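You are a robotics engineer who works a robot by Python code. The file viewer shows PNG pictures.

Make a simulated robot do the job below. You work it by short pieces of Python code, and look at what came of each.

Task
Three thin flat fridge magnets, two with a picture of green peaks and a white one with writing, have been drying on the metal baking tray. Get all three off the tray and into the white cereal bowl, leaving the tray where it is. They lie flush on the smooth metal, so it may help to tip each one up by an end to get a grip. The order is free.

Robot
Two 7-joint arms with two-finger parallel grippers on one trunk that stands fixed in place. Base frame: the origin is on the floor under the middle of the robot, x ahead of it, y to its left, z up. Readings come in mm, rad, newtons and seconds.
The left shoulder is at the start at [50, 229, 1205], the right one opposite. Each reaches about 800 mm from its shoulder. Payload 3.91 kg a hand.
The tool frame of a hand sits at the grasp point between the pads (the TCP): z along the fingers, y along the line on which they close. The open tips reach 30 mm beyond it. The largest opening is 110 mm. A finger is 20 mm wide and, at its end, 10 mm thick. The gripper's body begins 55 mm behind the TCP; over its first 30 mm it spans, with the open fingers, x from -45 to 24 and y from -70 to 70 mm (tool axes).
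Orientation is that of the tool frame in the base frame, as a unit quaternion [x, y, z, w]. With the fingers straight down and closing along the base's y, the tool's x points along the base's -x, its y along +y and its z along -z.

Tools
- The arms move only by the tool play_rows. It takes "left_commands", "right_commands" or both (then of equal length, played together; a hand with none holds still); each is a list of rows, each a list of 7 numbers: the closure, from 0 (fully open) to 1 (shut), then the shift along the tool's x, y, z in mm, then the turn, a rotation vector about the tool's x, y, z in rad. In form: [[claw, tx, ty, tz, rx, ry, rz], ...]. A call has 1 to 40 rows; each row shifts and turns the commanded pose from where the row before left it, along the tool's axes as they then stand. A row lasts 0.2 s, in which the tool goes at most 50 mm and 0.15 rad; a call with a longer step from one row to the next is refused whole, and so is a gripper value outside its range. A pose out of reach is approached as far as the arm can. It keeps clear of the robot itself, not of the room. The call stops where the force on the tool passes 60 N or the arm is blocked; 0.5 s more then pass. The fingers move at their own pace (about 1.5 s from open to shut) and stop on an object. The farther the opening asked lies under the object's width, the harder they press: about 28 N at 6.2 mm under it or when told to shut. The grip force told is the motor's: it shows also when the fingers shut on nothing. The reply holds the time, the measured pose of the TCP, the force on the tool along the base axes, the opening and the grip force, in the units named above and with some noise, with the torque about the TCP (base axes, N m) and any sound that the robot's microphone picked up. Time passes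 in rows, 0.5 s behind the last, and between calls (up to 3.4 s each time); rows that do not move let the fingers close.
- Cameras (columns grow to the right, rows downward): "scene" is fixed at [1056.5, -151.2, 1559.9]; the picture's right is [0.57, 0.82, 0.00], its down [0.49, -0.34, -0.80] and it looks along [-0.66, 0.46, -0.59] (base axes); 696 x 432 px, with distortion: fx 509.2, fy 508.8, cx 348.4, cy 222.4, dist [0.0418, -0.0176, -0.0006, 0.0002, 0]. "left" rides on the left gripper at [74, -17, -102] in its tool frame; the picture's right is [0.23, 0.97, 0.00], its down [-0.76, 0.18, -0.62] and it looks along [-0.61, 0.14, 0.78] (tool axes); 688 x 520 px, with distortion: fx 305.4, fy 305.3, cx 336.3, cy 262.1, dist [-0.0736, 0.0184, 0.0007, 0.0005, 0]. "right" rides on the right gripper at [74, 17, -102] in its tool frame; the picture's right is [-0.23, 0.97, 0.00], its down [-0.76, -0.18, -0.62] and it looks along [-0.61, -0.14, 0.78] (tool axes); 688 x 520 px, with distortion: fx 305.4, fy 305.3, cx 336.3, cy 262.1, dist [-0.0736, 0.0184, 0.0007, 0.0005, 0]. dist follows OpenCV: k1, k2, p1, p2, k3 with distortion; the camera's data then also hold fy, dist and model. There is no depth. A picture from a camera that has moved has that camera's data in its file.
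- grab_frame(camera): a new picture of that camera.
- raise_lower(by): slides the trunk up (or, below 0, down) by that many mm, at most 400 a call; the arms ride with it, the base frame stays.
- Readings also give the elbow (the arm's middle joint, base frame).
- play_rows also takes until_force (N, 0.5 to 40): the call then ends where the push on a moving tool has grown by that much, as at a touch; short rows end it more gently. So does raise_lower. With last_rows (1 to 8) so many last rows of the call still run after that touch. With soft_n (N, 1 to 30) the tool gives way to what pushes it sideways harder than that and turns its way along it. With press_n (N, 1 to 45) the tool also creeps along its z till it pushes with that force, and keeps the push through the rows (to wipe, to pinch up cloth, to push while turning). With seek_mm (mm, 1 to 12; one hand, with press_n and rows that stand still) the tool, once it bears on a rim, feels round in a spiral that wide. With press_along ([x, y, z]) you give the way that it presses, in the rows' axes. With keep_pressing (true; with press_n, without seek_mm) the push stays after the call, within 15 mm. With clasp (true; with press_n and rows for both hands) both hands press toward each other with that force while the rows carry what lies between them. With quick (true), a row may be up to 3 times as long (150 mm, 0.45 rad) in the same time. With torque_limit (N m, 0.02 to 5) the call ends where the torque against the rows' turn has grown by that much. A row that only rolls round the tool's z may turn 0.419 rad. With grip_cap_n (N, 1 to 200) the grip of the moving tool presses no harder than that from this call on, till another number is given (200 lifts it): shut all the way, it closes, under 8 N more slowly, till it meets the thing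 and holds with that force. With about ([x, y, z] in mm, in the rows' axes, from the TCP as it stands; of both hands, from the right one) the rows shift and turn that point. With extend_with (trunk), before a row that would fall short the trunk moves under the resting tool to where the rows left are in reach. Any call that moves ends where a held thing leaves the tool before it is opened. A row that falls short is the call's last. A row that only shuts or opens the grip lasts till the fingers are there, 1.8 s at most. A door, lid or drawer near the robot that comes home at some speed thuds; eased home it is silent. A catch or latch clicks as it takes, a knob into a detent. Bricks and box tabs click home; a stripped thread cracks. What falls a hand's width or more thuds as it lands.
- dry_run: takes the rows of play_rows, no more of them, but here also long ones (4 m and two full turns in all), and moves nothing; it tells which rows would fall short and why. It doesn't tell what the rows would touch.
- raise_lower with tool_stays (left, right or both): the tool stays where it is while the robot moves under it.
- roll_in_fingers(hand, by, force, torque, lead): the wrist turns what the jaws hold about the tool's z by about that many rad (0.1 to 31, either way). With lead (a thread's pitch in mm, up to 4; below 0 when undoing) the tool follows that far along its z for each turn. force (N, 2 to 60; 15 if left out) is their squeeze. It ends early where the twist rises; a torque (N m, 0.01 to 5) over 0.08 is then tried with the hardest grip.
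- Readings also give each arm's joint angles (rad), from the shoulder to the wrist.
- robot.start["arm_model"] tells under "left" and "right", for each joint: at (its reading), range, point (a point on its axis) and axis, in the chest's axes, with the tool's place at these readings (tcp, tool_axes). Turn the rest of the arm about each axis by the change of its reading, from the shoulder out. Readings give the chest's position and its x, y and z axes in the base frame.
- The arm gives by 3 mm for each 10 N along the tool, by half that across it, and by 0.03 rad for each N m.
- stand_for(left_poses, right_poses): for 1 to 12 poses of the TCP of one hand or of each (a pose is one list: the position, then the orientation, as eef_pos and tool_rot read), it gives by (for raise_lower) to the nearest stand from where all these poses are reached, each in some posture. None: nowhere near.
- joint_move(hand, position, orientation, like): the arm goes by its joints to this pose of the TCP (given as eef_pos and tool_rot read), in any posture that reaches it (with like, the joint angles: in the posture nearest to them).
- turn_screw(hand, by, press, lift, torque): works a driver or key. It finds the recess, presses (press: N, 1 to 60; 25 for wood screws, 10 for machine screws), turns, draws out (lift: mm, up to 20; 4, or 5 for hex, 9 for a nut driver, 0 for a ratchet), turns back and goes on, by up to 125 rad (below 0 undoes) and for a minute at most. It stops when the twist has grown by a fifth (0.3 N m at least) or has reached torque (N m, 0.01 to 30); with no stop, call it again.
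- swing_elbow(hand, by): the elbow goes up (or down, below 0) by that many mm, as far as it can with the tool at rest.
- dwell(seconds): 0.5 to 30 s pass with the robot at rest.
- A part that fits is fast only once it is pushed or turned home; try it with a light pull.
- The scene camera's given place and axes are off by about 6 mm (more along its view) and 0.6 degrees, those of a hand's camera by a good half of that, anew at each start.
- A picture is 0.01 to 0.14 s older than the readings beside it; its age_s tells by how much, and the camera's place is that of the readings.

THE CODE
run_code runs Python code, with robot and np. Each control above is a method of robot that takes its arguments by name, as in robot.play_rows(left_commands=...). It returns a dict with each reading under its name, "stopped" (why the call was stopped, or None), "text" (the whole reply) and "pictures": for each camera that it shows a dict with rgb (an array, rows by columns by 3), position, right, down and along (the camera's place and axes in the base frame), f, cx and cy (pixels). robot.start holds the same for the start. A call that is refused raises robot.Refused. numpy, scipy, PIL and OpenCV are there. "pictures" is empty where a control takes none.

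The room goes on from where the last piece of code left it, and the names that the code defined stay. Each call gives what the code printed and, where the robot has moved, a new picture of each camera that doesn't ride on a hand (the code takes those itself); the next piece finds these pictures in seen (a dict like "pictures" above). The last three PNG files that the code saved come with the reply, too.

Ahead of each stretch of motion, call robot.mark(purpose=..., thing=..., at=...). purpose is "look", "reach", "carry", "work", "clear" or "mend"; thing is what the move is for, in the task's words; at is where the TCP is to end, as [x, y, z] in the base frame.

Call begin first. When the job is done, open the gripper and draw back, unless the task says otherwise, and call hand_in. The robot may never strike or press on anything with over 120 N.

Request:
begin()

```text
The code runs in /workdir/runs/start0.
time_s: 0.0
left_eef_pos: [249.0, 335.1, 1257.0]
left_tool_rot: [-0.001, 1.0, 0.0, 0.002]
left_force: [-1.0, -0.8, 0.1]
left_wrist_torque: [-0.02, -0.03, 0.03]
left_grip_width: 109.9
left_grip_force: 0.0
left_joint angles: [0.436, 2.248, 0.14, 2.133, 2.436, -1.703, 0.518]
left_elbow: [-14.2, 470.0, 1391.8]
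right_eef_pos: [415.7, 3.6, 1261.3]
right_tool_rot: [0.0, 1.0, 0.001, -0.001]
right_force: [0.3, 0.4, 0.0]
right_wrist_torque: [0.0, -0.02, 0.02]
right_grip_width: 110.3
right_grip_force: 0.0
right_joint angles: [1.962, 0.159, -1.285, 1.368, -1.234, 1.969, -1.808]
right_elbow: [333.2, -260.6, 1330.3]
trunk travel left (down, up): [-425.0, 78.0]
chest position: [-0.5, 0.4, 1205.1]
chest axes: [[1.0, 0.0002, 0.0], [-0.0002, 1.0, 0.0], [0.0, 0.0, 1.0]]
at 0 s; pictures: scene
```

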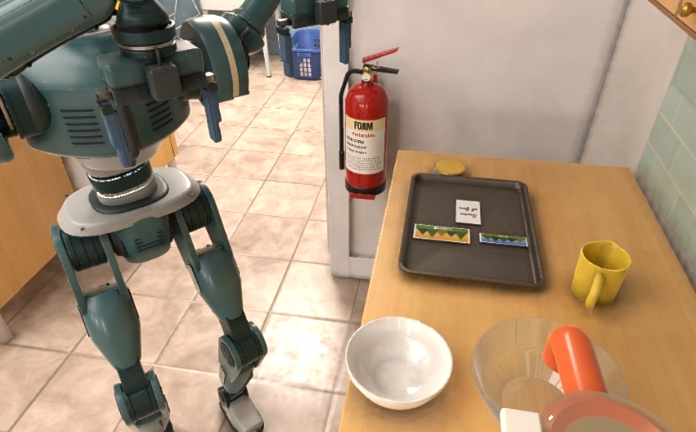

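```python
from PIL import Image
import cv2, json
print(robot.start.keys())
for k,v in robot.start.items():
    if k not in ('pictures','text'): print(k,v)
P={}
for c in ['scene','left','right']:
    r=robot.grab_frame(camera=c)
    P[c]=r['pictures'][c]
    print({k:v for k,v in P[c].items() if k!='rgb'})
im=P['scene']['rgb']
Image.fromarray(im[130:432,330:696]).resize((366*3,302*3),Image.BICUBIC).save('scene_z.png')
Image.fromarray(P['left']['rgb']).save('l.png')
Image.fromarray(P['right']['rgb']).save('r.png')
```

```text
dict_keys(['stopped', 'text', 'time_s', 'left_eef_pos', 'left_tool_rot', 'left_force', 'left_wrist_torque', 'left_grip_width', 'left_grip_force', 'left_joint angles', 'left_elbow', 'right_eef_pos', 'right_tool_rot', 'right_force', 'right_wrist_torque', 'right_grip_width', 'right_grip_force', 'right_joint angles', 'right_elbow', 'trunk travel left (down, up)', 'chest position', 'chest axes', 'pictures', 'arm_model'])
stopped None
time_s 0.0
left_eef_pos [249.0, 335.1, 1257.0]
left_tool_rot [-0.001, 1.0, 0.0, 0.002]
left_force [-1.0, -0.8, 0.1]
left_wrist_torque [-0.02, -0.03, 0.03]
left_grip_width 109.9
left_grip_force 0.0
left_joint angles [0.436, 2.248, 0.14, 2.133, 2.436, -1.703, 0.518]
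left_elbow [-14.2, 470.0, 1391.8]
right_eef_pos [415.7, 3.6, 1261.3]
right_tool_rot [0.0, 1.0, 0.001, -0.001]
right_force [0.3, 0.4, 0.0]
right_wrist_torque [0.0, -0.02, 0.02]
right_grip_width 110.3
right_grip_force 0.0
right_joint angles [1.962, 0.159, -1.285, 1.368, -1.234, 1.969, -1.808]
right_elbow [333.2, -260.6, 1330.3]
trunk travel left (down, up) [-425.0, 78.0]
chest position [-0.5, 0.4, 1205.1]
chest axes [[1.0, 0.0002, 0.0], [-0.0002, 1.0, 0.0], [0.0, 0.0, 1.0]]
arm_model {'left': {'at': [0.43598, 2.24798, 0.13875, 2.13262, 2.43683, -1.70309, 0.51766], 'range': [[-1.15192, 2.96706], [-0.40143, 2.56563], [-2.56563, 2.56563], [0.03491, 2.51327], [-2.86234, 2.86234], [-2.00713, 2.00713], [-3.00197, 3.00197]], 'point': [[50.0, 164.6, 0.0], [50.0, 229.0, 0.0], [25.4, 301.5, 52.8], [-15.0, 468.9, 186.4], [72.4, 434.2, 214.4], [248.3, 334.6, 241.7], [248.4, 334.6, 186.7]], 'axis': [[0.0, -1.0, 0.0], [0.9065, 0.0, 0.4223], [0.2646, -0.7793, -0.568], [0.4513, 0.6206, -0.6412], [-0.8622, 0.4885, -0.134], [-0.4929, -0.8701, -0.0011], [-0.0023, 0.0001, 1.0]], 'slides': [False, False, False, False, False, False, False], 'tcp': [248.7, 334.5, 51.7], 'tool_axes': [[-1.0, -0.0023, -0.0023], [-0.0023, 1.0, -0.0001], [0.0023, -0.0001, -1.0]]}, 'right': {'at': [1.96158, 0.15917, -1.28474, 1.36921, -1.23447, 1.96786, -1.80799], 'range': [[-1.15192, 2.96706], [-0.40143, 2.56563], [-2.56563, 2.56563], [0.03491, 2.51327], [-2.86234, 2.86234], [-2.00713, 2.00713], [-3.00197, 3.00197]], 'point': [[50.0, -164.6, 0.0], [50.0, -229.0, 0.0], [134.9, -243.7, 35.0], [333.7, -259.2, 123.0], [372.1, -180.1, 166.3], [416.0, 2.8, 245.3], [416.1, 2.8, 190.3]], 'axis': [[0.0, -1.0, 0.0], [0.3809, 0.0, -0.9246], [0.9129, -0.1585, 0.3761], [-0.4068, -0.2785, 0.87], [0.2153, 0.8963, 0.3876], [-0.9723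, 0.2338, -0.0005], [0.0007, 0.0008, -1.0]], 'slides': [False, False, False, False, False, False, False], 'tcp': [416.2, 3.0, 55.3], 'tool_axes': [[-1.0, -0.0012, -0.0007], [-0.0012, 1.0, 0.0008], [0.0007, 0.0008, -1.0]]}}
{'position': array([1056.5, -151.2, 1559.9]), 'right': array([0.57  , 0.8216, 0.    ]), 'down': array([ 0.4887, -0.339 , -0.8039]), 'along': array([-0.6605,  0.4582, -0.5948]), 'f': 509.2, 'cx': 348.4, 'cy': 222.4, 'fy': 508.8, 'dist': array([ 0.0418, -0.0176, -0.0006,  0.0002,  0.    ]), 'model': 'radial', 'age_s': 0.032}
{'position': array([ 174.7,  317.3, 1359.1]), 'right': array([-0.2288,  0.9735, -0.0011]), 'down': array([0.7601, 0.1794, 0.6246]), 'along': array([ 0.6082,  0.142 , -0.781 ]), 'f': 305.4, 'cx': 336.3, 'cy': 262.1, 'fy': 305.3, 'dist': array([-0.0736,  0.0184,  0.0007,  0.0005,  0.    ]), 'model': 'radial', 'age_s': 0.018}
{'position': array([ 342.2,   18.8, 1362. ]), 'right': array([0.2256, 0.9743, 0.0012]), 'down': array([ 0.7619, -0.1771,  0.6229]), 'along': array([ 0.6071, -0.1396, -0.7822]), 'f': 305.4, 'cx': 336.3, 'cy': 262.1, 'fy': 305.3, 'dist': array([-0.0736,  0.0184,  0.0007,  0.0005,  0.    ]), 'model': 'radial', 'age_s': 0.02}
at 0 s; pictures: scene_z.png, l.png, r.png
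```

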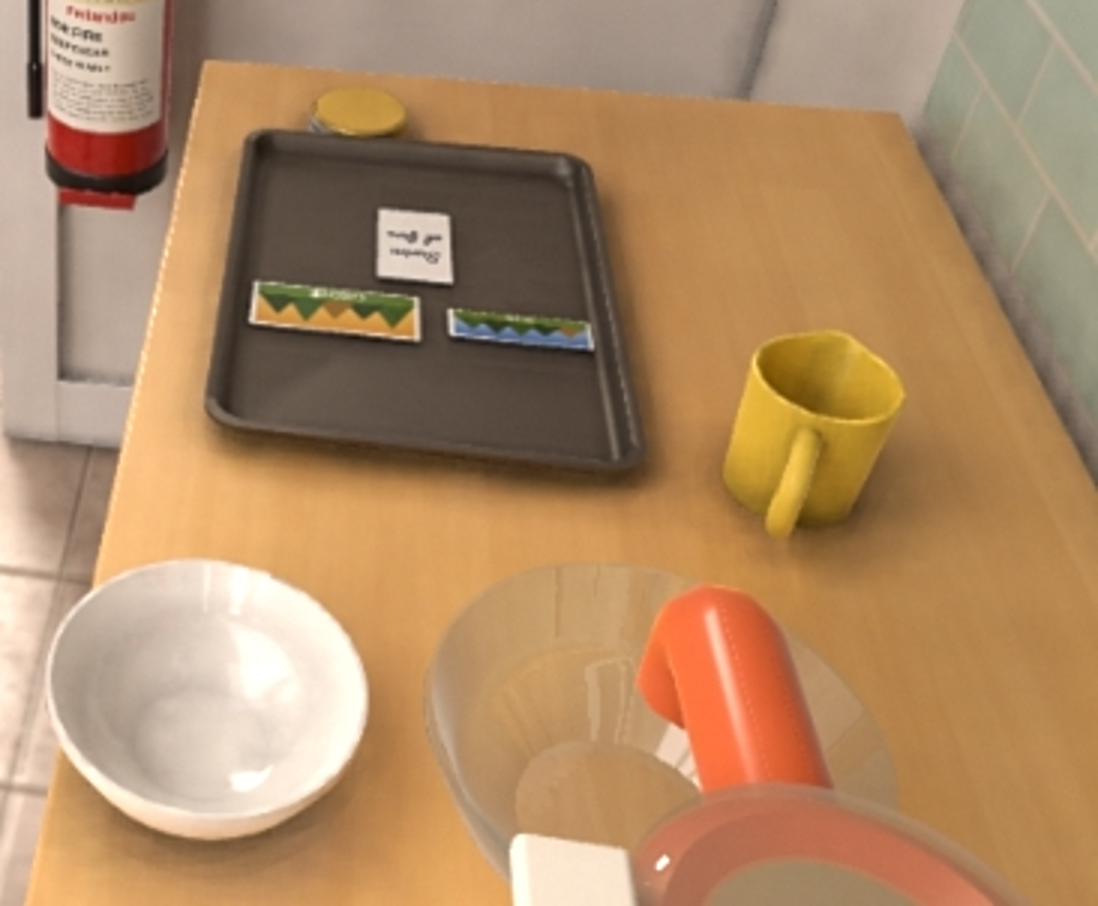

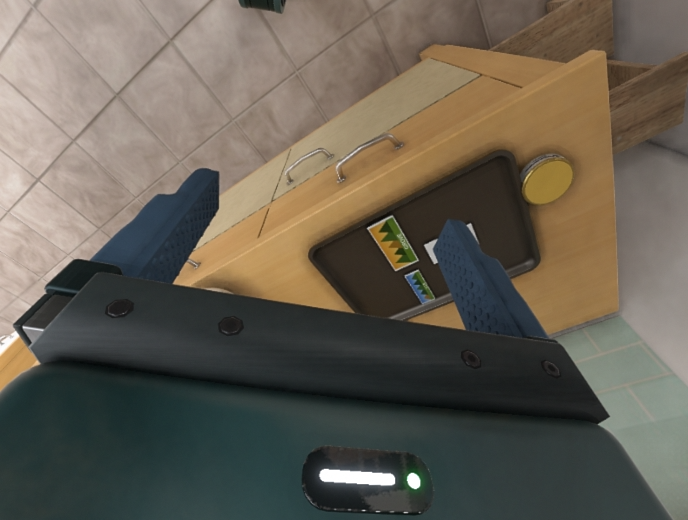

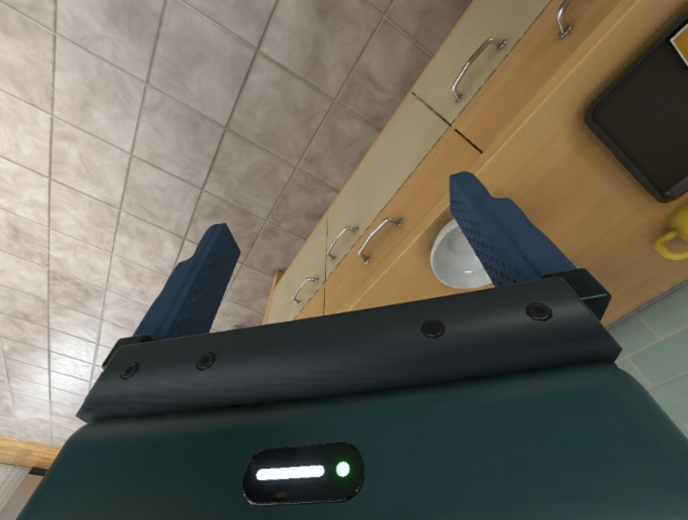

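```python
from scipy.spatial.transform import Rotation as Rot
def K(p): return np.array([[p['f'],0,p['cx']],[0,p.get('fy',p['f']),p['cy']],[0,0,1.]])
def Rc(p): return np.array([p['right'],p['down'],p['along']]).T
def ray(p,uv):
    n=cv2.undistortPoints(np.array([[uv]],float),K(p),np.array(p['dist']))[0,0]
    d=Rc(p)@np.array([n[0],n[1],1.]); return d/np.linalg.norm(d)
def proj(p,X):
    X=np.atleast_2d(np.array(X,float)); Y=(X-p['position'])@Rc(p)
    return cv2.projectPoints(Y,np.zeros(3),np.zeros(3),K(p),np.array(p['dist']))[0][:,0]
def onz(p,uv,z):
    d=ray(p,uv); return p['position']+d*(z-p['position'][2])/d[2]
def tri(obs):
    A=np.zeros((3,3));b=np.zeros(3)
    for p,uv in obs:
        d=ray(p,uv);M=np.eye(3)-np.outer(d,d);A+=M;b+=M@p['position']
    X=np.linalg.solve(A,b)
    return X,[np.linalg.norm(np.cross(X-p['position'],ray(p,uv))) for p,uv in obs]
def crop(p,x0,y0,x1,y1,s,name):
    im=Image.fromarray(p['rgb'][y0:y1,x0:x1]).resize(((x1-x0)*s,(y1-y0)*s),Image.BICUBIC); im.save(name)
crop(P['scene'],390,160,560,300,6,'a.png')
crop(P['left'],300,140,580,330,4,'b.png')
crop(P['right'],400,0,688,330,3,'c.png')
```

```text
at 0 s; pictures: a.png, b.png, c.png
```

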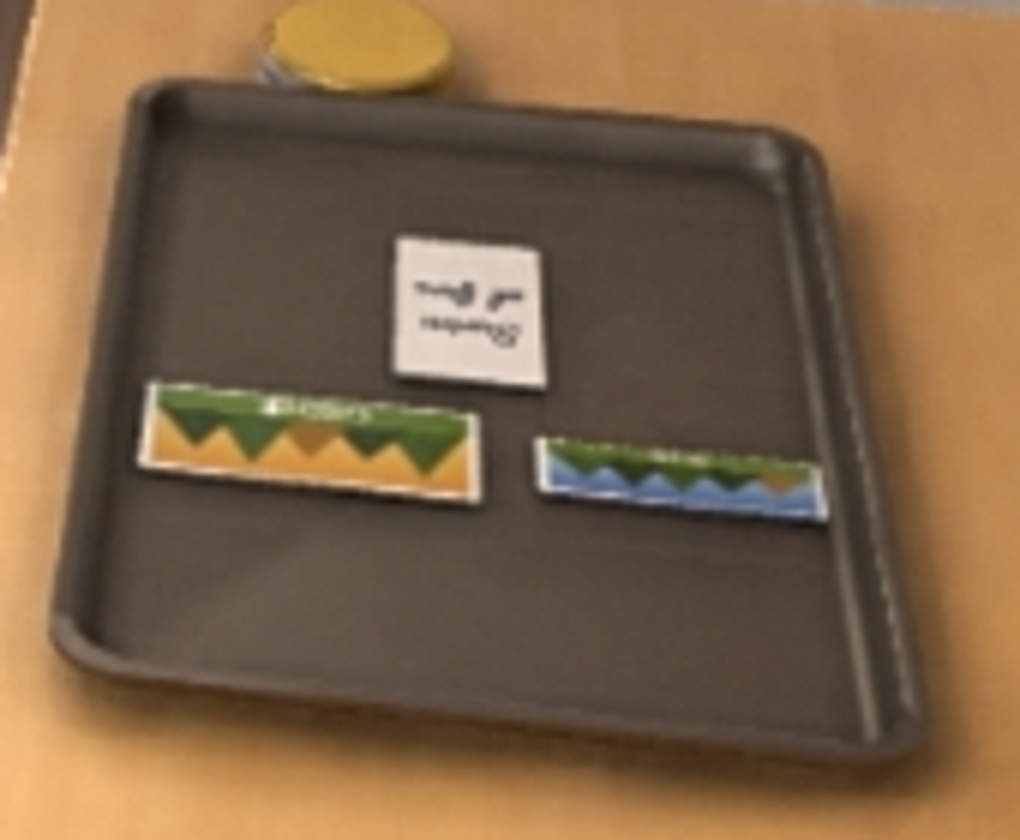

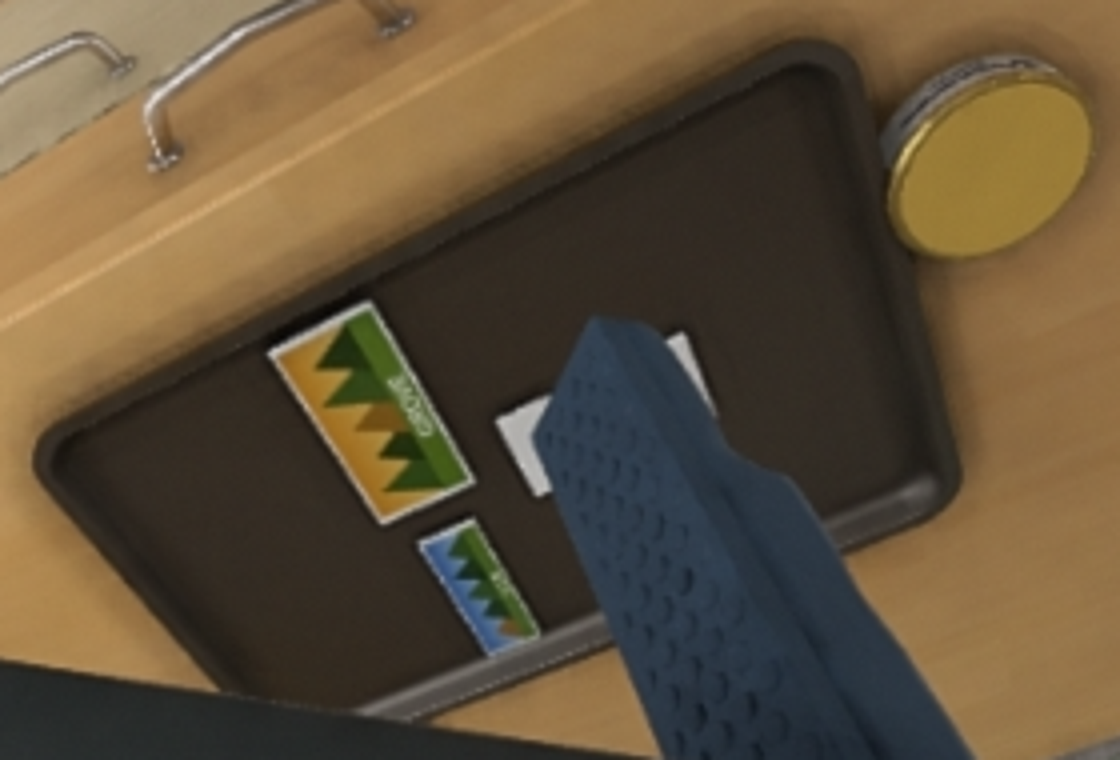

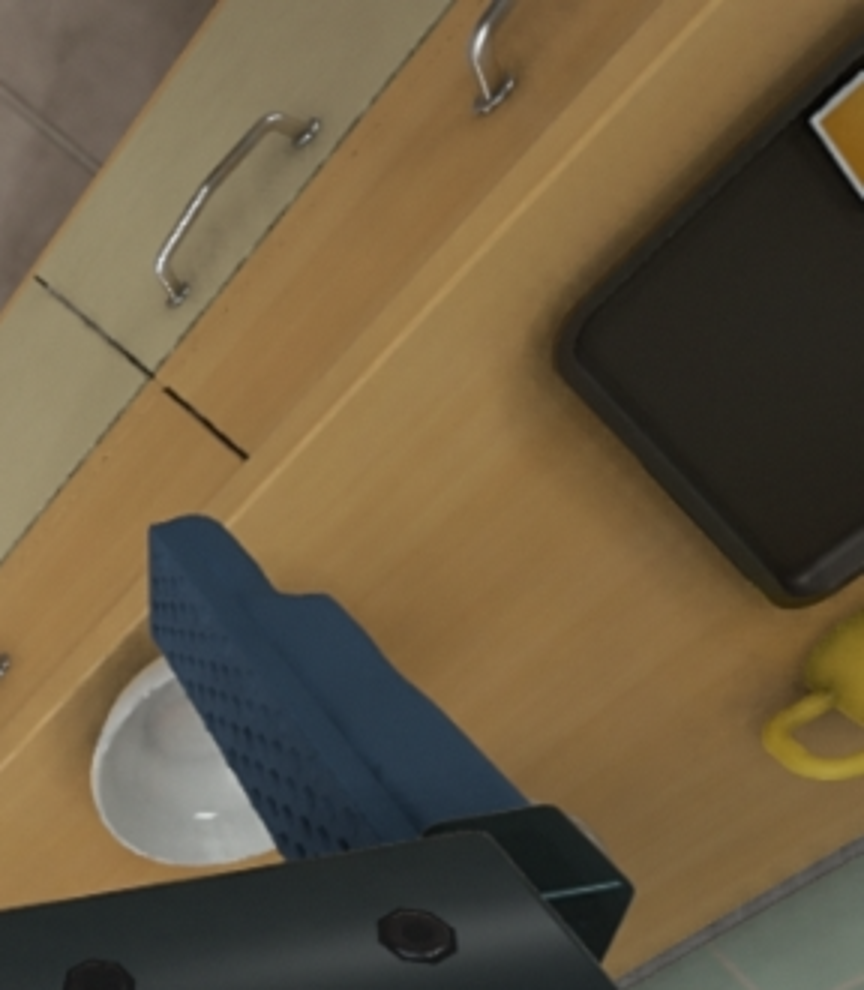

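```python
def S(u,v): return (390+(u+.5)/6-.5,160+(v+.5)/6-.5)
def L(u,v): return (300+(u+.5)/4-.5,140+(v+.5)/4-.5)
pairs={'A1':(S(139,464),L(268,353)),'A2':(S(148,383),L(370,300)),'A3':(S(480,414),L(476,482)),'A4':(S(483,502),L(383,525)),
'B1':(S(538,489),L(418,543)),'B2':(S(535,437),L(474,518)),'B3':(S(821,463),L(540,634)),'B4':(S(828,519),L(488,657)),
'W1':(S(393,373),L(496,417)),'W2':(S(396,237),L(684,332)),'W4':(S(547,388),L(535,496))}
T={}
for k,(a,b) in pairs.items():
    X,e=tri([(P['scene'],a),(P['left'],b)]);T[k]=X;print(k,X.round(1),np.round(e,1))
z=np.mean([v[2] for v in T.values()]);print(z)
for k,(a,b) in pairs.items(): print(k,onz(P['scene'],a,z).round(1),onz(P['left'],b,z).round(1))
print('W3',onz(P['scene'],S(541,247),z))
for nm,a in [('tray',S(55,640)),('tray',S(140,85)),('tray',S(815,140)),('tray',S(920,750))]: print(nm,onz(P['scene'],a,z+15).round())
for uv in [(346,360),(452,365),(398,317),(400,402)]: print('bowl',onz(P['scene'],uv,z+60).round())
for uv in [(398,151),(340,430),(630,168)]: print('table',onz(P['scene'],uv,z-5).round())
```

```text
A1 [444.2 436.  901.6] [1.2 1.2]
A2 [408.8 470.9 900.4] [0.9 0.9]
A3 [491.  554.4 901.2] [1.2 1.2]
A4 [526.9 519.8 900.9] [0.8 0.8]
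B1 [533.1 540.2 901.7] [0.4 0.4]
B2 [511.6 561.3 901.5] [0.4 0.4]
B3 [579.3 628.7 902.3] [1.6 1.6]
B4 [600.9 607.1 902.6] [0.6 0.6]
W1 [454.  548.9 899.5] [0.8 0.8]
W2 [391.  611.9 900.1] [0.7 0.7]
W4 [493.  586.4 900.4] [1.1 1.1]
901.1138134870861
A1 [443.7 437.8 901.1] [443.7 434.9 901.1]
A2 [409.4 471.4 901.1] [407.9 469.8 901.1]
A3 [490.7 556.1 901.1] [490.3 553.2 901.1]
A4 [526.9 520.7 901.1] [526.2 518.9 901.1]
B1 [532.5 541.4 901.1] [533.3 540.1 901.1]
B2 [511.3 562.2 901.1] [511.6 561.1 901.1]
B3 [578.  632.5 901.1] [579.1 627.7 901.1]
B4 [599.7 609.8 901.1] [601.9 607.4 901.1]
W1 [455.3 548.2 901.1] [452.5 547.3 901.1]
W2 [391.8 611.7 901.1] [390.1 610.5 901.1]
W4 [493.3 587.1 901.1] [491.7 584.7 901.1]
W3 [428.38949962 652.27540275 901.11381349]
tray [512. 343. 916.]
tray [267. 588. 916.]
tray [451. 777. 916.]
tray [699. 526. 916.]
bowl [665. 116. 961.]
bowl [758. 236. 961.]
bowl [643. 231. 961.]
bowl [762. 137. 961.]
table [129. 655. 896.]
table [717.  70. 896.]
table [ 535. 1076.  896.]
at 0 s; pictures: none, as the robot has not moved
```

```python
crop(P['scene'],335,305,465,420,8,'a.png')
crop(P['right'],420,160,540,300,7,'b.png')
crop(P['left'],120,150,260,280,7,'c.png')
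```

```text
at 0 s; pictures: a.png, b.png, c.png
```

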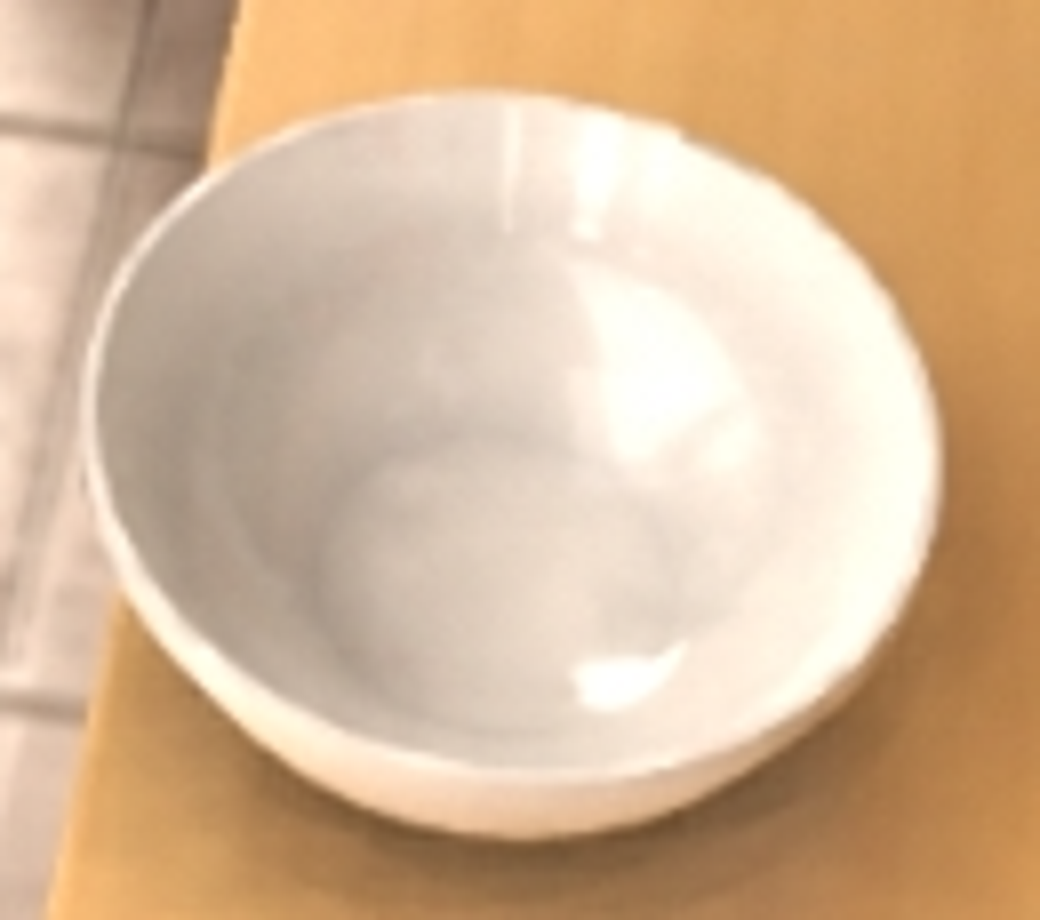

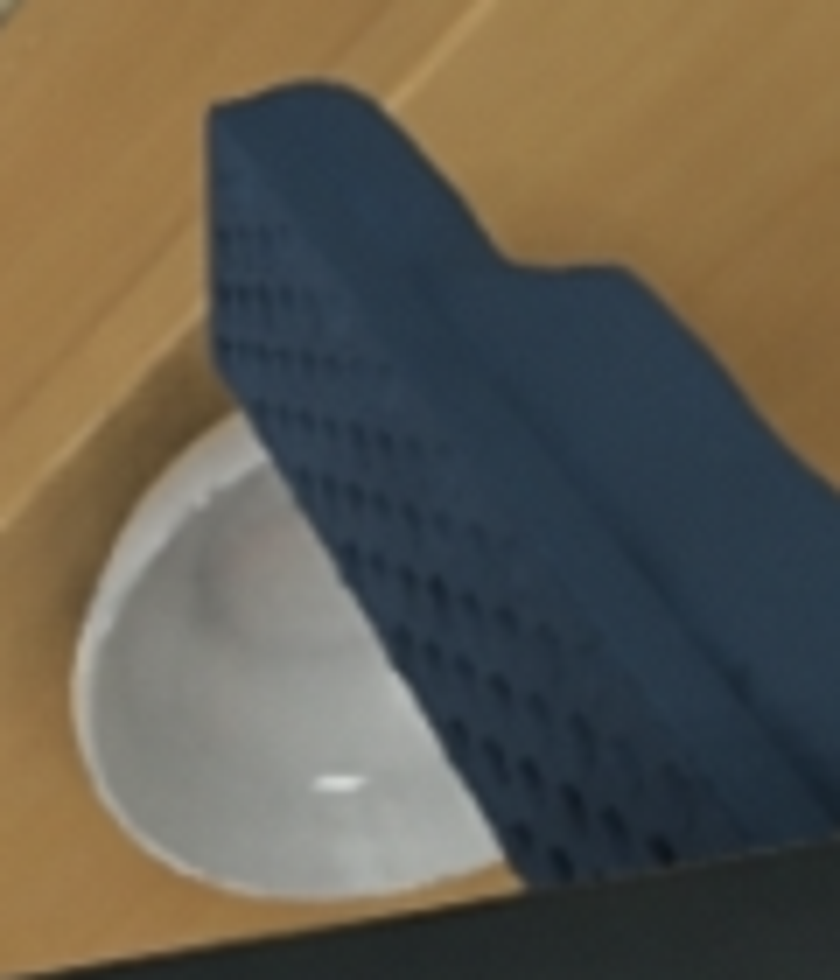

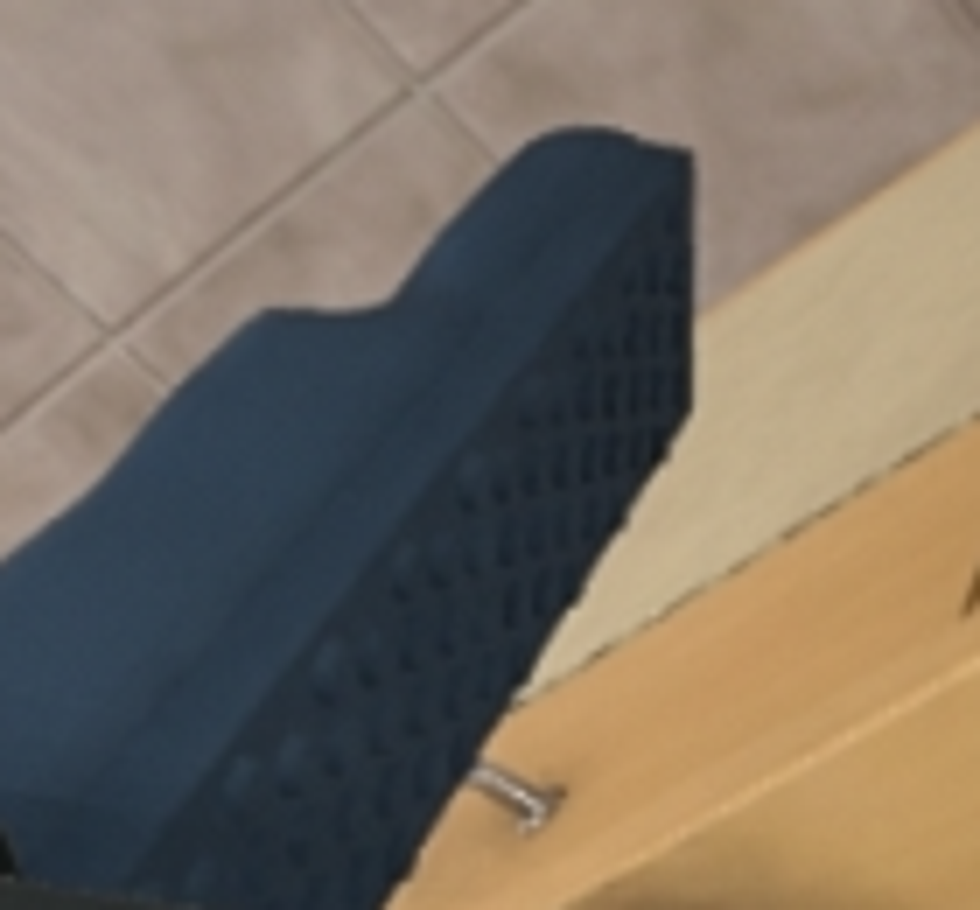

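```python
from scipy.optimize import least_squares
rs=[(83,400),(105,300),(200,180),(330,112),(470,88),(600,103),(750,163),(870,275),(943,460),(910,590),(800,710),(680,768),(540,783),(400,762),(250,700),(130,580)]
rs=[(335+(u+.5)/8-.5,305+(v+.5)/8-.5) for u,v in rs]
rr=[(72,700),(100,805),(180,875),(320,903),(450,885),(130,575),(200,495)]
rr=[(420+(u+.5)/7-.5,160+(v+.5)/7-.5) for u,v in rr]
def res(q):
    return [np.linalg.norm(onz(P['scene'],uv,q[2])[:2]-q[:2])-q[3] for uv in rs]+[np.linalg.norm(onz(P['right'],uv,q[2])[:2]-q[:2])-q[3] for uv in rr]
s=least_squares(res,[700,180,960,75]);print(s.x,np.round(s.fun,1))
bot=[(312,575),(680,590),(490,432),(510,738)]
for z in (900,905,910):print(z,[onz(P['scene'],(335+u/8,305+v/8),z).round() for u,v in bot])
# fingertip corners in the tool frame
def Rt(q): return Rot.from_quat(q).as_matrix()
st=robot.start
R0=Rt(st['left_tool_rot']);p0=np.array(st['left_eef_pos'])
for X in [(10,-55,30),(-10,-55,30),(10,55,30),(-10,55,30)]: print(X,proj(P['left'],p0+R0@np.array(X)))
print((120+693/7,150+150/7),(120+693/7,150+408/7),(300+595/4,140+317/4),(300+533/4,140+435/4))
def Rdown(yaw,pitch=0,roll=0):
    return Rot.from_euler('z',yaw,degrees=True).as_matrix()@np.diag([-1.,1,-1])@Rot.from_euler('y',pitch,degrees=True).as_matrix()@Rot.from_euler('x',roll,degrees=True).as_matrix()
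def pose(p,R): return list(map(float,p))+list(map(float,Rot.from_matrix(R).as_quat()))
print(robot.stand_for(left_poses=[pose([444,472,930],Rdown(45)),pose([535,562,930],Rdown(45)),pose([441,600,930],Rdown(-45)),pose([690,170,980],Rdown(0)),pose([690,170,1040],Rdown(0))]))
```

```text
[697.18161701 185.40887312 955.3111271   79.11536423] [-2.2 -1.9 -1.6 -0.9  0.3  0.6  1.   0.1  0.9 -0.  -0.7 -0.5 -1.4 -1.8
 -1.  -1.2  4.1  2.6  1.4 -0.5 -0.5  1.4  1.7]
900 [array([675., 161., 900.]), array([718., 217., 900.]), array([669., 211., 900.]), array([725., 170., 900.])]
905 [array([678., 159., 905.]), array([721., 214., 905.]), array([671., 208., 905.]), array([727., 167., 905.])]
910 [array([681., 156., 910.]), array([723., 212., 910.]), array([674., 205., 910.]), array([730., 165., 910.])]
(10, -55, 30) [[224.95289052 174.21007236]]
(-10, -55, 30) [[224.3924117  211.82671083]]
(10, 55, 30) [[447.71785219 221.38313623]]
(-10, 55, 30) [[431.57238729 252.30011353]]
(219.0, 171.42857142857142) (219.0, 208.28571428571428) (448.75, 219.25) (433.25, 248.75)
{'stopped': None, 'text': 'by: None', 'by': None, 'pictures': {}}
at 0 s; pictures: scene
```

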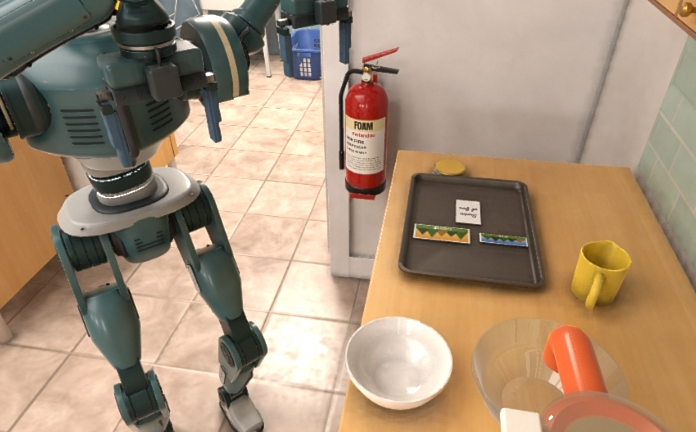

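```python
from scipy.spatial.transform import Slerp
U=np.array([1,1,0])/2**.5; V=np.array([-1,1,0])/2**.5
def uv(u,v,z): return u*U+v*V+np.array([0,0,z])
def touv(p): return np.array([p@U,p@V,p[2]])
last=robot.start
def cur(): return np.array(last['left_eef_pos'],float),Rt(last['left_tool_rot'])
def cl(w): return float(np.clip(1-w/110.,0,1))
def rows_from(poses,start=None):
    p,R=start if start else cur(); out=[]
    for q,Q,c in poses:
        out.append([float(c)]+list(map(float,R.T@(q-p)))+list(map(float,Rot.from_matrix(R.T@Q).as_rotvec())));p,R=q,Q
    return out
def ease(n):
    t=np.arange(1,n+1)/n; return .5*t+.5*(1-np.cos(np.pi*t))/2 if n<5 else .25*t+.75*(1-np.cos(np.pi*t))/2
def bez(ctrl,Q,c0,c1,n,start=None,rot_span=(0,1),c_span=(0,1)):
    p,R=start if start else cur()
    pts=np.array([p]+list(ctrl),float)
    from math import comb
    m=len(pts)-1; tt=np.linspace(0,1,400)
    C=sum(comb(m,i)*(tt**i*(1-tt)**(m-i))[:,None]*pts[i] for i in range(m+1))
    s=np.r_[0,np.cumsum(np.linalg.norm(np.diff(C,axis=0),axis=1))]; s=s/max(s[-1],1e-9)
    sl=Slerp([0,1],Rot.from_matrix([R,Q])); out=[]
    for e in ease(n):
        q=np.array([np.interp(e,s,C[:,i]) for i in range(3)])
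        a=np.clip((e-rot_span[0])/(rot_span[1]-rot_span[0]),0,1); b=np.clip((e-c_span[0])/(c_span[1]-c_span[0]),0,1)
        out.append((q,sl(a).as_matrix(),c0+(c1-c0)*b))
    return out
def show(r):
    p=np.array(r['left_eef_pos']);R=Rt(r['left_tool_rot'])
    print('t',r['time_s'],'stop',r['stopped'],'pos',p,'uvz',touv(p).round(1),'z-axis',R[:,2].round(3),'y-axis',R[:,1].round(3),'F',r['left_force'],'T',r['left_wrist_torque'],'w',r['left_grip_width'],'gf',r['left_grip_force'])
def play(rows,**k):
    global last
    r=robot.play_rows(left_commands=rows,**k); last=r; show(r); return r
def mx(rows): a=np.array(rows); return np.linalg.norm(a[:,1:4],axis=1).max().round(1),np.linalg.norm(a[:,4:],axis=1).max().round(3)
tW=uv(736,86,995)
path=bez([tW+[0,0,110],tW],Rdown(-45),0,cl(76),15)
rows=rows_from(path);print(mx(rows))
print(robot.dry_run(left_commands=rows)['text'])
for nm,p,R in [('W',uv(736,86,928),Rdown(-45)),('A',uv(722,20,928),Rdown(45)),('B775',uv(775,20,928),Rdown(45)),('B790',uv(790,20,928),Rdown(45)),('B806',uv(806,20,928),Rdown(45)),('bowl',[690,185,960],Rdown(-4,-15)),('bowl',[705,185,960],Rdown(-4,-25))]:
    print(nm,R[:,2].round(2),robot.stand_for(left_poses=[pose(p,R)])['by'])
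```

```text
(np.float64(41.0), np.float64(0.075))
every row is in reach
W [ 0.  0. -1.] -100.0
A [ 0.  0. -1.] -100.0
B775 [ 0.  0. -1.] None
B790 [ 0.  0. -1.] None
B806 [ 0.  0. -1.] None
bowl [ 0.26 -0.02 -0.97] None
bowl [ 0.42 -0.03 -0.91] -100.0
at 0 s; pictures: scene
```

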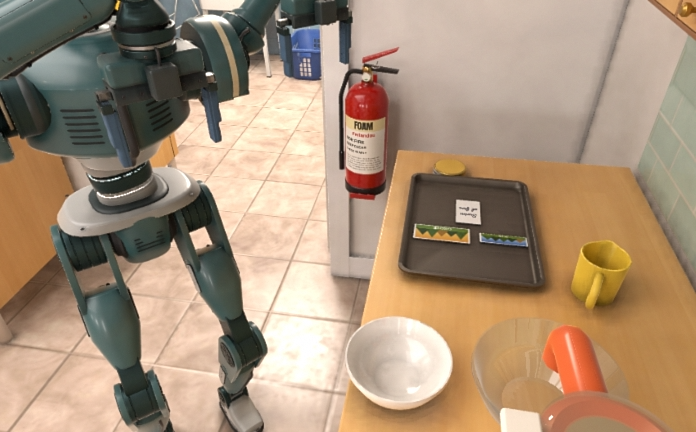

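```python
M=robot.start['arm_model']['left']
def fk(q,chest=np.array([-.5,.4,1205.1])):
    R=np.eye(3);t=np.zeros(3);pts=[]
    for i in range(7):
        a=np.array(M['axis'][i]);a=a/np.linalg.norm(a);p=np.array(M['point'][i]);pts.append(R@p+t+chest)
        Ri=Rot.from_rotvec(a*(q[i]-M['at'][i])).as_matrix()
        t=R@(p-Ri@p)+t;R=R@Ri
    return R@np.array(M['tcp'])+t+chest,R@np.array(M['tool_axes']).T,pts
for e in (0.035,0.2,0.4,0.6,0.8,1.0):
    q=list(M['at']);q[3]=e;pts=fk(q)[2];print(e,np.linalg.norm(pts[5]-pts[1]).round(1))
def test(p,R,via=None):
    ps=(via or [])+[(np.array(p,float),R,0.3)]
    return robot.dry_run(left_commands=rows_from(ps))['text']
via=[(tW,Rdown(-45),0.3)]
for nm,p,R in [('W',uv(736,86,928),Rdown(-45)),('A',uv(722,20,928),Rdown(45)),('B775',uv(772,20,928),Rdown(45)),('B790',uv(790,20,928),Rdown(45)),('B790t',uv(790,20,928),Rdown(45,-10)),('B806t',uv(806,20,928),Rdown(45,-15)),('bowl',[690,185,960],Rdown(-4,-15)),('bowl',[705,185,960],Rdown(-4,-25))]:
    w=np.array(p)-190*R[:,2]
    print(nm,np.linalg.norm(w-[49.5,229.4,1205]).round(),test(p,R,via))
```

```text
0.035 610.7
0.2 611.0
0.4 605.9
0.6 594.6
0.8 577.5
1.0 554.6
W 547.0 every row is in reach
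A 543.0 every row is in reach
B775 591.0 left hand would fall short: row 2 (row 2: joint 1, 5 at its end (1 is at the shoulder); short by 36.0 mm and 0.524 rad; another posture of the arm reaches the last pose; with extend_with the robot looks for a place from which the rows are in reach)
B790 609.0 left hand would fall short: row 2 (row 2: joint 1, 5 at its end (1 is at the shoulder); short by 51.0 mm and 0.716 rad; another posture of the arm reaches the last pose; with extend_with the robot looks for a place from which the rows are in reach)
B790t 577.0 left hand would fall short: row 2 (row 2: joint 1, 5 at its end (1 is at the shoulder); short by 25.0 mm and 0.332 rad; another posture of the arm reaches the last pose; with extend_with the robot looks for a place from which the rows are in reach)
B806t 577.0 left hand would fall short: row 2 (row 2: joint 1, 5 at its end (1 is at the shoulder); short by 27.0 mm and 0.349 rad; another posture of the arm reaches the last pose; with extend_with the robot looks for a place from which the rows are in reach)
bowl 596.0 left hand would fall short: row 2 (row 2: joint 1, 2 at its end (1 is at the shoulder); short by 184.0 mm and 0.297 rad; another posture of the arm reaches the last pose; with extend_with the robot looks for a place from which the rows are in reach)
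bowl 581.0 left hand would fall short: row 2 (row 2: joint 1, 2 at its end (1 is at the shoulder); short by 171.0 mm and 0.297 rad; another posture of the arm reaches the last pose; with extend_with the robot looks for a place from which the rows are in reach)
at 0 s; pictures: scene
```

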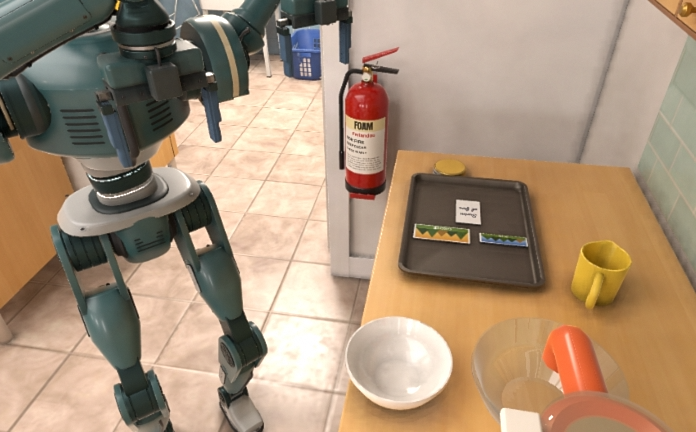

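```python
lo=np.array(M['range'])[:,0];hi=np.array(M['range'])[:,1]
def ik(p,R,q0,dz=0,w=0.5):
    ch=np.array([-.5,.4,1205.1+dz])
    def f(q):
        a,B,_=fk(q,ch); return np.r_[a-p,300*Rot.from_matrix(B.T@R).as_rotvec(),w*(q-q0)]
    s=least_squares(f,np.clip(q0,lo+1e-3,hi-1e-3),bounds=(lo,hi),max_nfev=80)
    return s.x,np.linalg.norm(s.fun[:6])
rng=np.random.default_rng(0)
q00=np.array(M['at'])
sols=[]
for i in range(40):
    q0=rng.uniform(lo,hi)
    q,e=ik(tW,Rdown(-45),q0)
    if e<1: sols.append(q)
for q in sorted(sols,key=lambda q:np.abs(q-q00).sum()):
    print(q.round(2),fk(q)[2][3].round(),np.abs(q-q00).max().round(2),np.minimum(q-lo,hi-q).min().round(2))
```

```text
[-0.88  2.23  0.08  1.1   2.45 -1.08 -1.15] [ 210.  473. 1312.] 1.66 0.27
[-0.95  2.07  0.43  1.1   2.12 -1.21 -1.02] [ 187.  498. 1280.] 1.54 0.2
[-1.15  1.95  0.84  1.1   1.87 -1.35 -0.96] [ 174.  511. 1246.] 1.59 0.0
[ 0.84  1.05 -0.37  1.1   1.01 -1.85 -1.03] [ 181.  495. 1112.] 1.55 0.15
[ 0.81  1.01 -0.27  1.1   0.92 -1.89 -1.06] [ 186.  488. 1101.] 1.58 0.11
[ 0.78  0.87 -0.01  1.1   0.65 -1.99 -1.17] [ 204.  466. 1076.] 1.78 0.01
[ 1.39  1.25 -1.38  1.1   1.51 -1.56 -0.93] [ 166.  517. 1188.] 1.52 0.44
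[1.32 0.2  1.27 1.1  1.95 1.76 1.13] [ 342.  309. 1137.] 3.46 0.25
[-0.88  2.23  0.08  1.1  -0.69  1.08  1.99] [ 210.  473. 1312.] 3.13 0.27
[1.77 0.21 1.93 1.1  1.21 1.31 1.13] [ 344.  313. 1256.] 3.01 0.61
[-1.    2.03  0.54  1.1  -1.1   1.25  2.14] [ 182.  503. 1270.] 3.54 0.15
[-1.01  2.03  0.55  1.1  -1.11  1.26  2.14] [ 182.  503. 1269.] 3.55 0.15
[1.85 0.25 2.07 1.1  1.05 1.22 1.17] [ 337.  323. 1278.] 2.93 0.5
[-1.06  1.99  0.67  1.1  -1.18  1.3   2.16] [ 178.  507. 1259.] 3.62 0.09
[ 1.48  0.17  1.51  1.1  -1.46 -1.59 -2.05] [ 351.  301. 1180.] 3.9 0.41
[2.1  0.46 2.51 1.1  0.4  1.01 1.44] [ 293.  377. 1329.] 2.71 0.05
[2.13 0.49 2.57 1.1  0.31 0.99 1.48] [ 286.  385. 1333.] 2.7 0.0
[ 1.62  0.18  1.72  1.1  -1.69 -1.45 -2.05] [ 351.  303. 1218.] 4.13 0.55
[ 0.78  0.94 -0.13  1.1  -2.35  1.95  2.03] [ 195.  478. 1088.] 4.79 0.06
[ 0.78  0.85  0.02  1.1  -2.53  2.01  1.96] [ 207.  462. 1073.] 4.97 0.0
[ 0.78  0.85  0.02  1.1  -2.53  2.01  1.96] [ 207.  462. 1073.] 4.97 0.0
[ 1.69  0.19  1.82  1.1  -1.8  -1.39 -2.04] [ 349.  306. 1236.] 4.24 0.59
[ 1.78  0.22  1.96  1.1  -1.96 -1.29 -2.01] [ 343.  314. 1260.] 4.4 0.61
[ 2.13  1.12 -2.57  1.1  -1.13  1.27  2.15] [ 181.  504. 1267.] 3.56 0.0
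[ 2.13  1.12 -2.57  1.1  -1.13  1.27  2.15] [ 181.  504. 1267.] 3.56 0.0
[ 2.1   0.46  2.51  1.1  -2.75 -1.01 -1.7 ] [ 293.  377. 1330.] 5.19 0.05
at 0 s; pictures: none, as the robot has not moved
```

```python
for px in [(332,275),(370,279)]: print('wall foot',touv(onz(P['scene'],px,0)).round())
for nm,px,z in [('mug',(604,255),990),('jar',(450,166),930),('glass',(545,385),990),('orange',(570,335),1100)]: 
    X=onz(P['scene'],px,z);print(nm,X.round(),touv(X).round())
for like in ([1.39,1.25,-1.38,1.1,1.51,-1.56,-0.93],[1.1,1.2,-0.9,1.1,1.3,-1.7,-0.95],[1.65,1.24,-1.75,1.1,1.75,-1.43,-0.94]):
    qW,e=ik(tW,Rdown(-45),np.array(like));print('qW',qW.round(2),e)
    for s in np.linspace(0,1,9):
        p,R,pts=fk(q00+(qW-q00)*s);print('  ',p.round(),touv(p).round(),R[:,2].round(2),'elb',touv(pts[3]).round())
    q=qW
    for nm,p,R in [('W',uv(736,86,928),Rdown(-45)),('bowl',[705,185,960],Rdown(-4,-25)),('bowlup',[690,185,1040],Rdown(-4,-25)),('A',uv(722,20,928),Rdown(45)),('B790t',uv(790,20,928),Rdown(45,-10)),('B775',uv(772,20,928),Rdown(45))]:
        q,e=ik(np.array(p,float),R,q);print(nm,q.round(2),round(e,1),fk(q)[2][3].round())
```

```text
wall foot [263. 814.   0.]
wall foot [436. 818.  -0.]
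mug [751. 594. 990.] [ 952. -111.  990.]
jar [308. 670. 930.] [691. 256. 930.]
glass [864. 295. 990.] [ 819. -402.  990.]
orange [ 873.  289. 1100.] [ 822. -413. 1100.]
qW [ 1.39  1.25 -1.38  1.1   1.51 -1.56 -0.93] 1.14859082520854e-05
   [ 248.  335. 1257.] [ 412.   61. 1257.] [ 0. -0. -1.] elb [ 321.  343. 1392.]
   [ 277.  388. 1255.] [ 470.   79. 1255.] [ 0.11 -0.11 -0.99] elb [ 336.  363. 1353.]
   [ 303.  442. 1236.] [ 527.   98. 1236.] [ 0.19 -0.19 -0.96] elb [ 354.  372. 1314.]
   [ 328.  489. 1201.] [ 578.  113. 1201.] [ 0.23 -0.24 -0.94] elb [ 375.  372. 1277.]
   [ 355.  524. 1155.] [ 621.  120. 1155.] [ 0.23 -0.26 -0.94] elb [ 398.  361. 1244.]
   [ 382.  547. 1105.] [ 657.  117. 1105.] [ 0.2  -0.25 -0.95] elb [ 421.  342. 1218.]
   [ 409.  561. 1057.] [ 686.  108. 1057.] [ 0.15 -0.21 -0.97] elb [ 444.  316. 1199.]
   [ 435.  571. 1018.] [ 711.   96. 1018.] [ 0.07 -0.13 -0.99] elb [ 465.  284. 1189.]
   [460. 581. 995.] [736.  86. 995.] [-0. -0. -1.] elb [ 483.  248. 1188.]
W [ 1.26  1.21 -1.41  1.05  1.54 -1.4  -0.95] 0.0 [ 171.  513. 1169.]
bowl [ 1.39  0.3  -1.41  0.76  1.2  -1.11  0.42] 0.0 [ 347.  303. 1153.]
bowlup [ 1.5   0.39 -1.38  0.94  1.22 -1.27  0.49] 0.0 [ 344.  328. 1188.]
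A [ 1.27  1.11 -1.4   1.09  1.5  -1.43  0.76] 0.0 [ 200.  498. 1163.]
B790t [ 1.31  0.98 -1.41  0.8   1.4  -1.28  0.62] 0.0 [ 233.  476. 1159.]
B775 [ 1.32  0.91 -1.39  0.65  1.49 -1.44  0.52] 0.0 [ 250.  462. 1158.]
qW [ 1.08  1.2  -0.9   1.1   1.32 -1.68 -0.95] 4.611495170149637e-05
   [ 248.  335. 1257.] [ 412.   61. 1257.] [ 0. -0. -1.] elb [ 321.  343. 1392.]
   [ 280.  386. 1259.] [ 471.   75. 1259.] [ 0.12 -0.08 -0.99] elb [ 341.  359. 1355.]
   [ 309.  439. 1246.] [ 529.   92. 1246.] [ 0.2  -0.13 -0.97] elb [ 361.  366. 1318.]
   [ 335.  488. 1219.] [ 582.  108. 1219.] [ 0.24 -0.16 -0.96] elb [ 383.  364. 1281.]
   [ 361.  528. 1179.] [ 629.  118. 1179.] [ 0.25 -0.17 -0.95] elb [ 405.  354. 1246.]
   [ 386.  557. 1131.] [ 667.  121. 1131.] [ 0.22 -0.16 -0.96] elb [ 427.  336. 1216.]
   [ 412.  574. 1081.] [ 697.  115. 1081.] [ 0.17 -0.13 -0.98] elb [ 447.  311. 1190.]
   [ 436.  581. 1034.] [ 719.  102. 1034.] [ 0.09 -0.08 -0.99] elb [ 466.  280. 1170.]
   [460. 581. 995.] [736.  86. 995.] [-0. -0. -1.] elb [ 481.  243. 1156.]
W [ 0.96  1.17 -0.92  1.05  1.33 -1.52 -0.97] 0.0 [ 169.  508. 1136.]
bowl [ 1.24  0.25 -0.99  0.76  0.86 -1.24  0.34] 0.0 [ 341.  290. 1118.]
bowlup [ 1.33  0.32 -0.97  0.94  0.89 -1.43  0.4 ] 0.0 [ 343.  311. 1144.]
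A [ 0.95  1.03 -0.81  1.09  1.2  -1.6   0.72] 0.0 [ 198.  487. 1115.]
B790t [ 1.08  0.92 -0.86  0.8   1.06 -1.43  0.57] 0.0 [ 232.  466. 1121.]
B775 [ 1.14  0.85 -0.86  0.65  1.11 -1.57  0.48] 0.0 [ 251.  453. 1128.]
qW [ 1.67  1.24 -1.78  1.1   1.65 -1.47 -0.94] 0.0001112976768129328
   [ 248.  335. 1257.] [ 412.   61. 1257.] [ 0. -0. -1.] elb [ 321.  343. 1392.]
   [ 275.  390. 1251.] [ 470.   82. 1251.] [ 0.11 -0.14 -0.98] elb [ 333.  366. 1350.]
   [ 299.  443. 1226.] [ 525.  102. 1226.] [ 0.19 -0.25 -0.95] elb [ 350.  377. 1308.]
   [ 325.  486. 1185.] [ 574.  114. 1185.] [ 0.23 -0.32 -0.92] elb [ 371.  377. 1269.]
   [ 353.  516. 1134.] [ 614.  115. 1134.] [ 0.22 -0.35 -0.91] elb [ 395.  364. 1237.]
   [ 382.  533. 1081.] [ 647.  106. 1081.] [ 0.19 -0.34 -0.92] elb [ 421.  343. 1213.]
   [ 411.  544. 1036.] [ 675.   94. 1036.] [ 0.13 -0.29 -0.95] elb [ 445.  315. 1201.]
   [ 436.  558. 1004.] [ 703.   86. 1004.] [ 0.06 -0.17 -0.98] elb [ 467.  282. 1201.]
   [460. 581. 995.] [736.  86. 995.] [-0. -0. -1.] elb [ 484.  247. 1212.]
W [ 1.52  1.21 -1.82  1.05  1.7  -1.31 -0.96] 0.0 [ 177.  513. 1194.]
bowl [ 1.52  0.3  -1.77  0.76  1.5  -0.99  0.46] 0.0 [ 351.  302. 1185.]
bowlup [ 1.67  0.39 -1.76  0.94  1.51 -1.12  0.53] 0.0 [ 343.  328. 1229.]
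A [ 1.55  1.1  -1.85  1.09  1.7  -1.3   0.76] 0.0 [ 207.  497. 1196.]
B790t [ 1.51  0.97 -1.84  0.8   1.67 -1.17  0.63] 0.0 [ 239.  475. 1188.]
B775 [ 1.48  0.91 -1.8   0.65  1.78 -1.34  0.51] 0.0 [ 255.  461. 1182.]
at 0 s; pictures: none, as the robot has not moved
```

```python
robot.mark(purpose="reach",thing="white magnet with writing",at=[float(x) for x in uv(736,86,929)])
r=robot.joint_move(hand="left",position=[float(x) for x in tW],orientation=[float(x) for x in Rot.from_matrix(Rdown(-45)).as_quat()],like=[1.39,1.25,-1.38,1.1,1.51,-1.56,-0.93])
last=r;show(r);print(r['text'])
def snap(name='l.png',s=2):
    p=robot.grab_frame(camera='left')['pictures']['left']
    Image.fromarray(p['rgb']).resize((688*s,520*s),Image.BICUBIC).save(name);return p
L1=snap()
```

```text
t 3.0 stop None pos [459.5 582.6 994.7] uvz [736.9  87.  994.7] z-axis [-0.001 -0.002 -1.   ] y-axis [ 0.704  0.71  -0.002] F [-0.1, 0.5, 0.2] T [0.0, -0.01, 0.03] w 109.9 gf 0.0
time_s: 3.0
left_eef_pos: [459.5, 582.6, 994.7]
left_tool_rot: [0.381, 0.925, -0.001, 0.0]
left_force: [-0.1, 0.5, 0.2]
left_wrist_torque: [0.0, -0.01, 0.03]
left_grip_width: 109.9
left_grip_force: 0.0
left_joint angles: [1.368, 1.244, -1.332, 1.098, 1.494, -1.583, -0.935]
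left_elbow: [170.5, 515.5, 1184.2]
right_eef_pos: [415.7, 3.7, 1261.5]
right_tool_rot: [0.0, 1.0, 0.002, -0.001]
right_force: [-0.2, -0.2, 0.2]
right_wrist_torque: [0.03, -0.01, 0.0]
right_grip_width: 110.3
right_grip_force: 0.0
right_joint angles: [1.967, 0.157, -1.285, 1.36, -1.23, 1.972, -1.812]
right_elbow: [334.0, -258.7, 1330.8]
trunk travel left (down, up): [-425.0, 78.0]
chest position: [0.4, 0.1, 1202.6]
chest axes: [[1.0, 0.0, 0.0], [0.0, 1.0, -0.0001], [0.0, 0.0001, 1.0]]
at 3 s; pictures: scene, l.png
```

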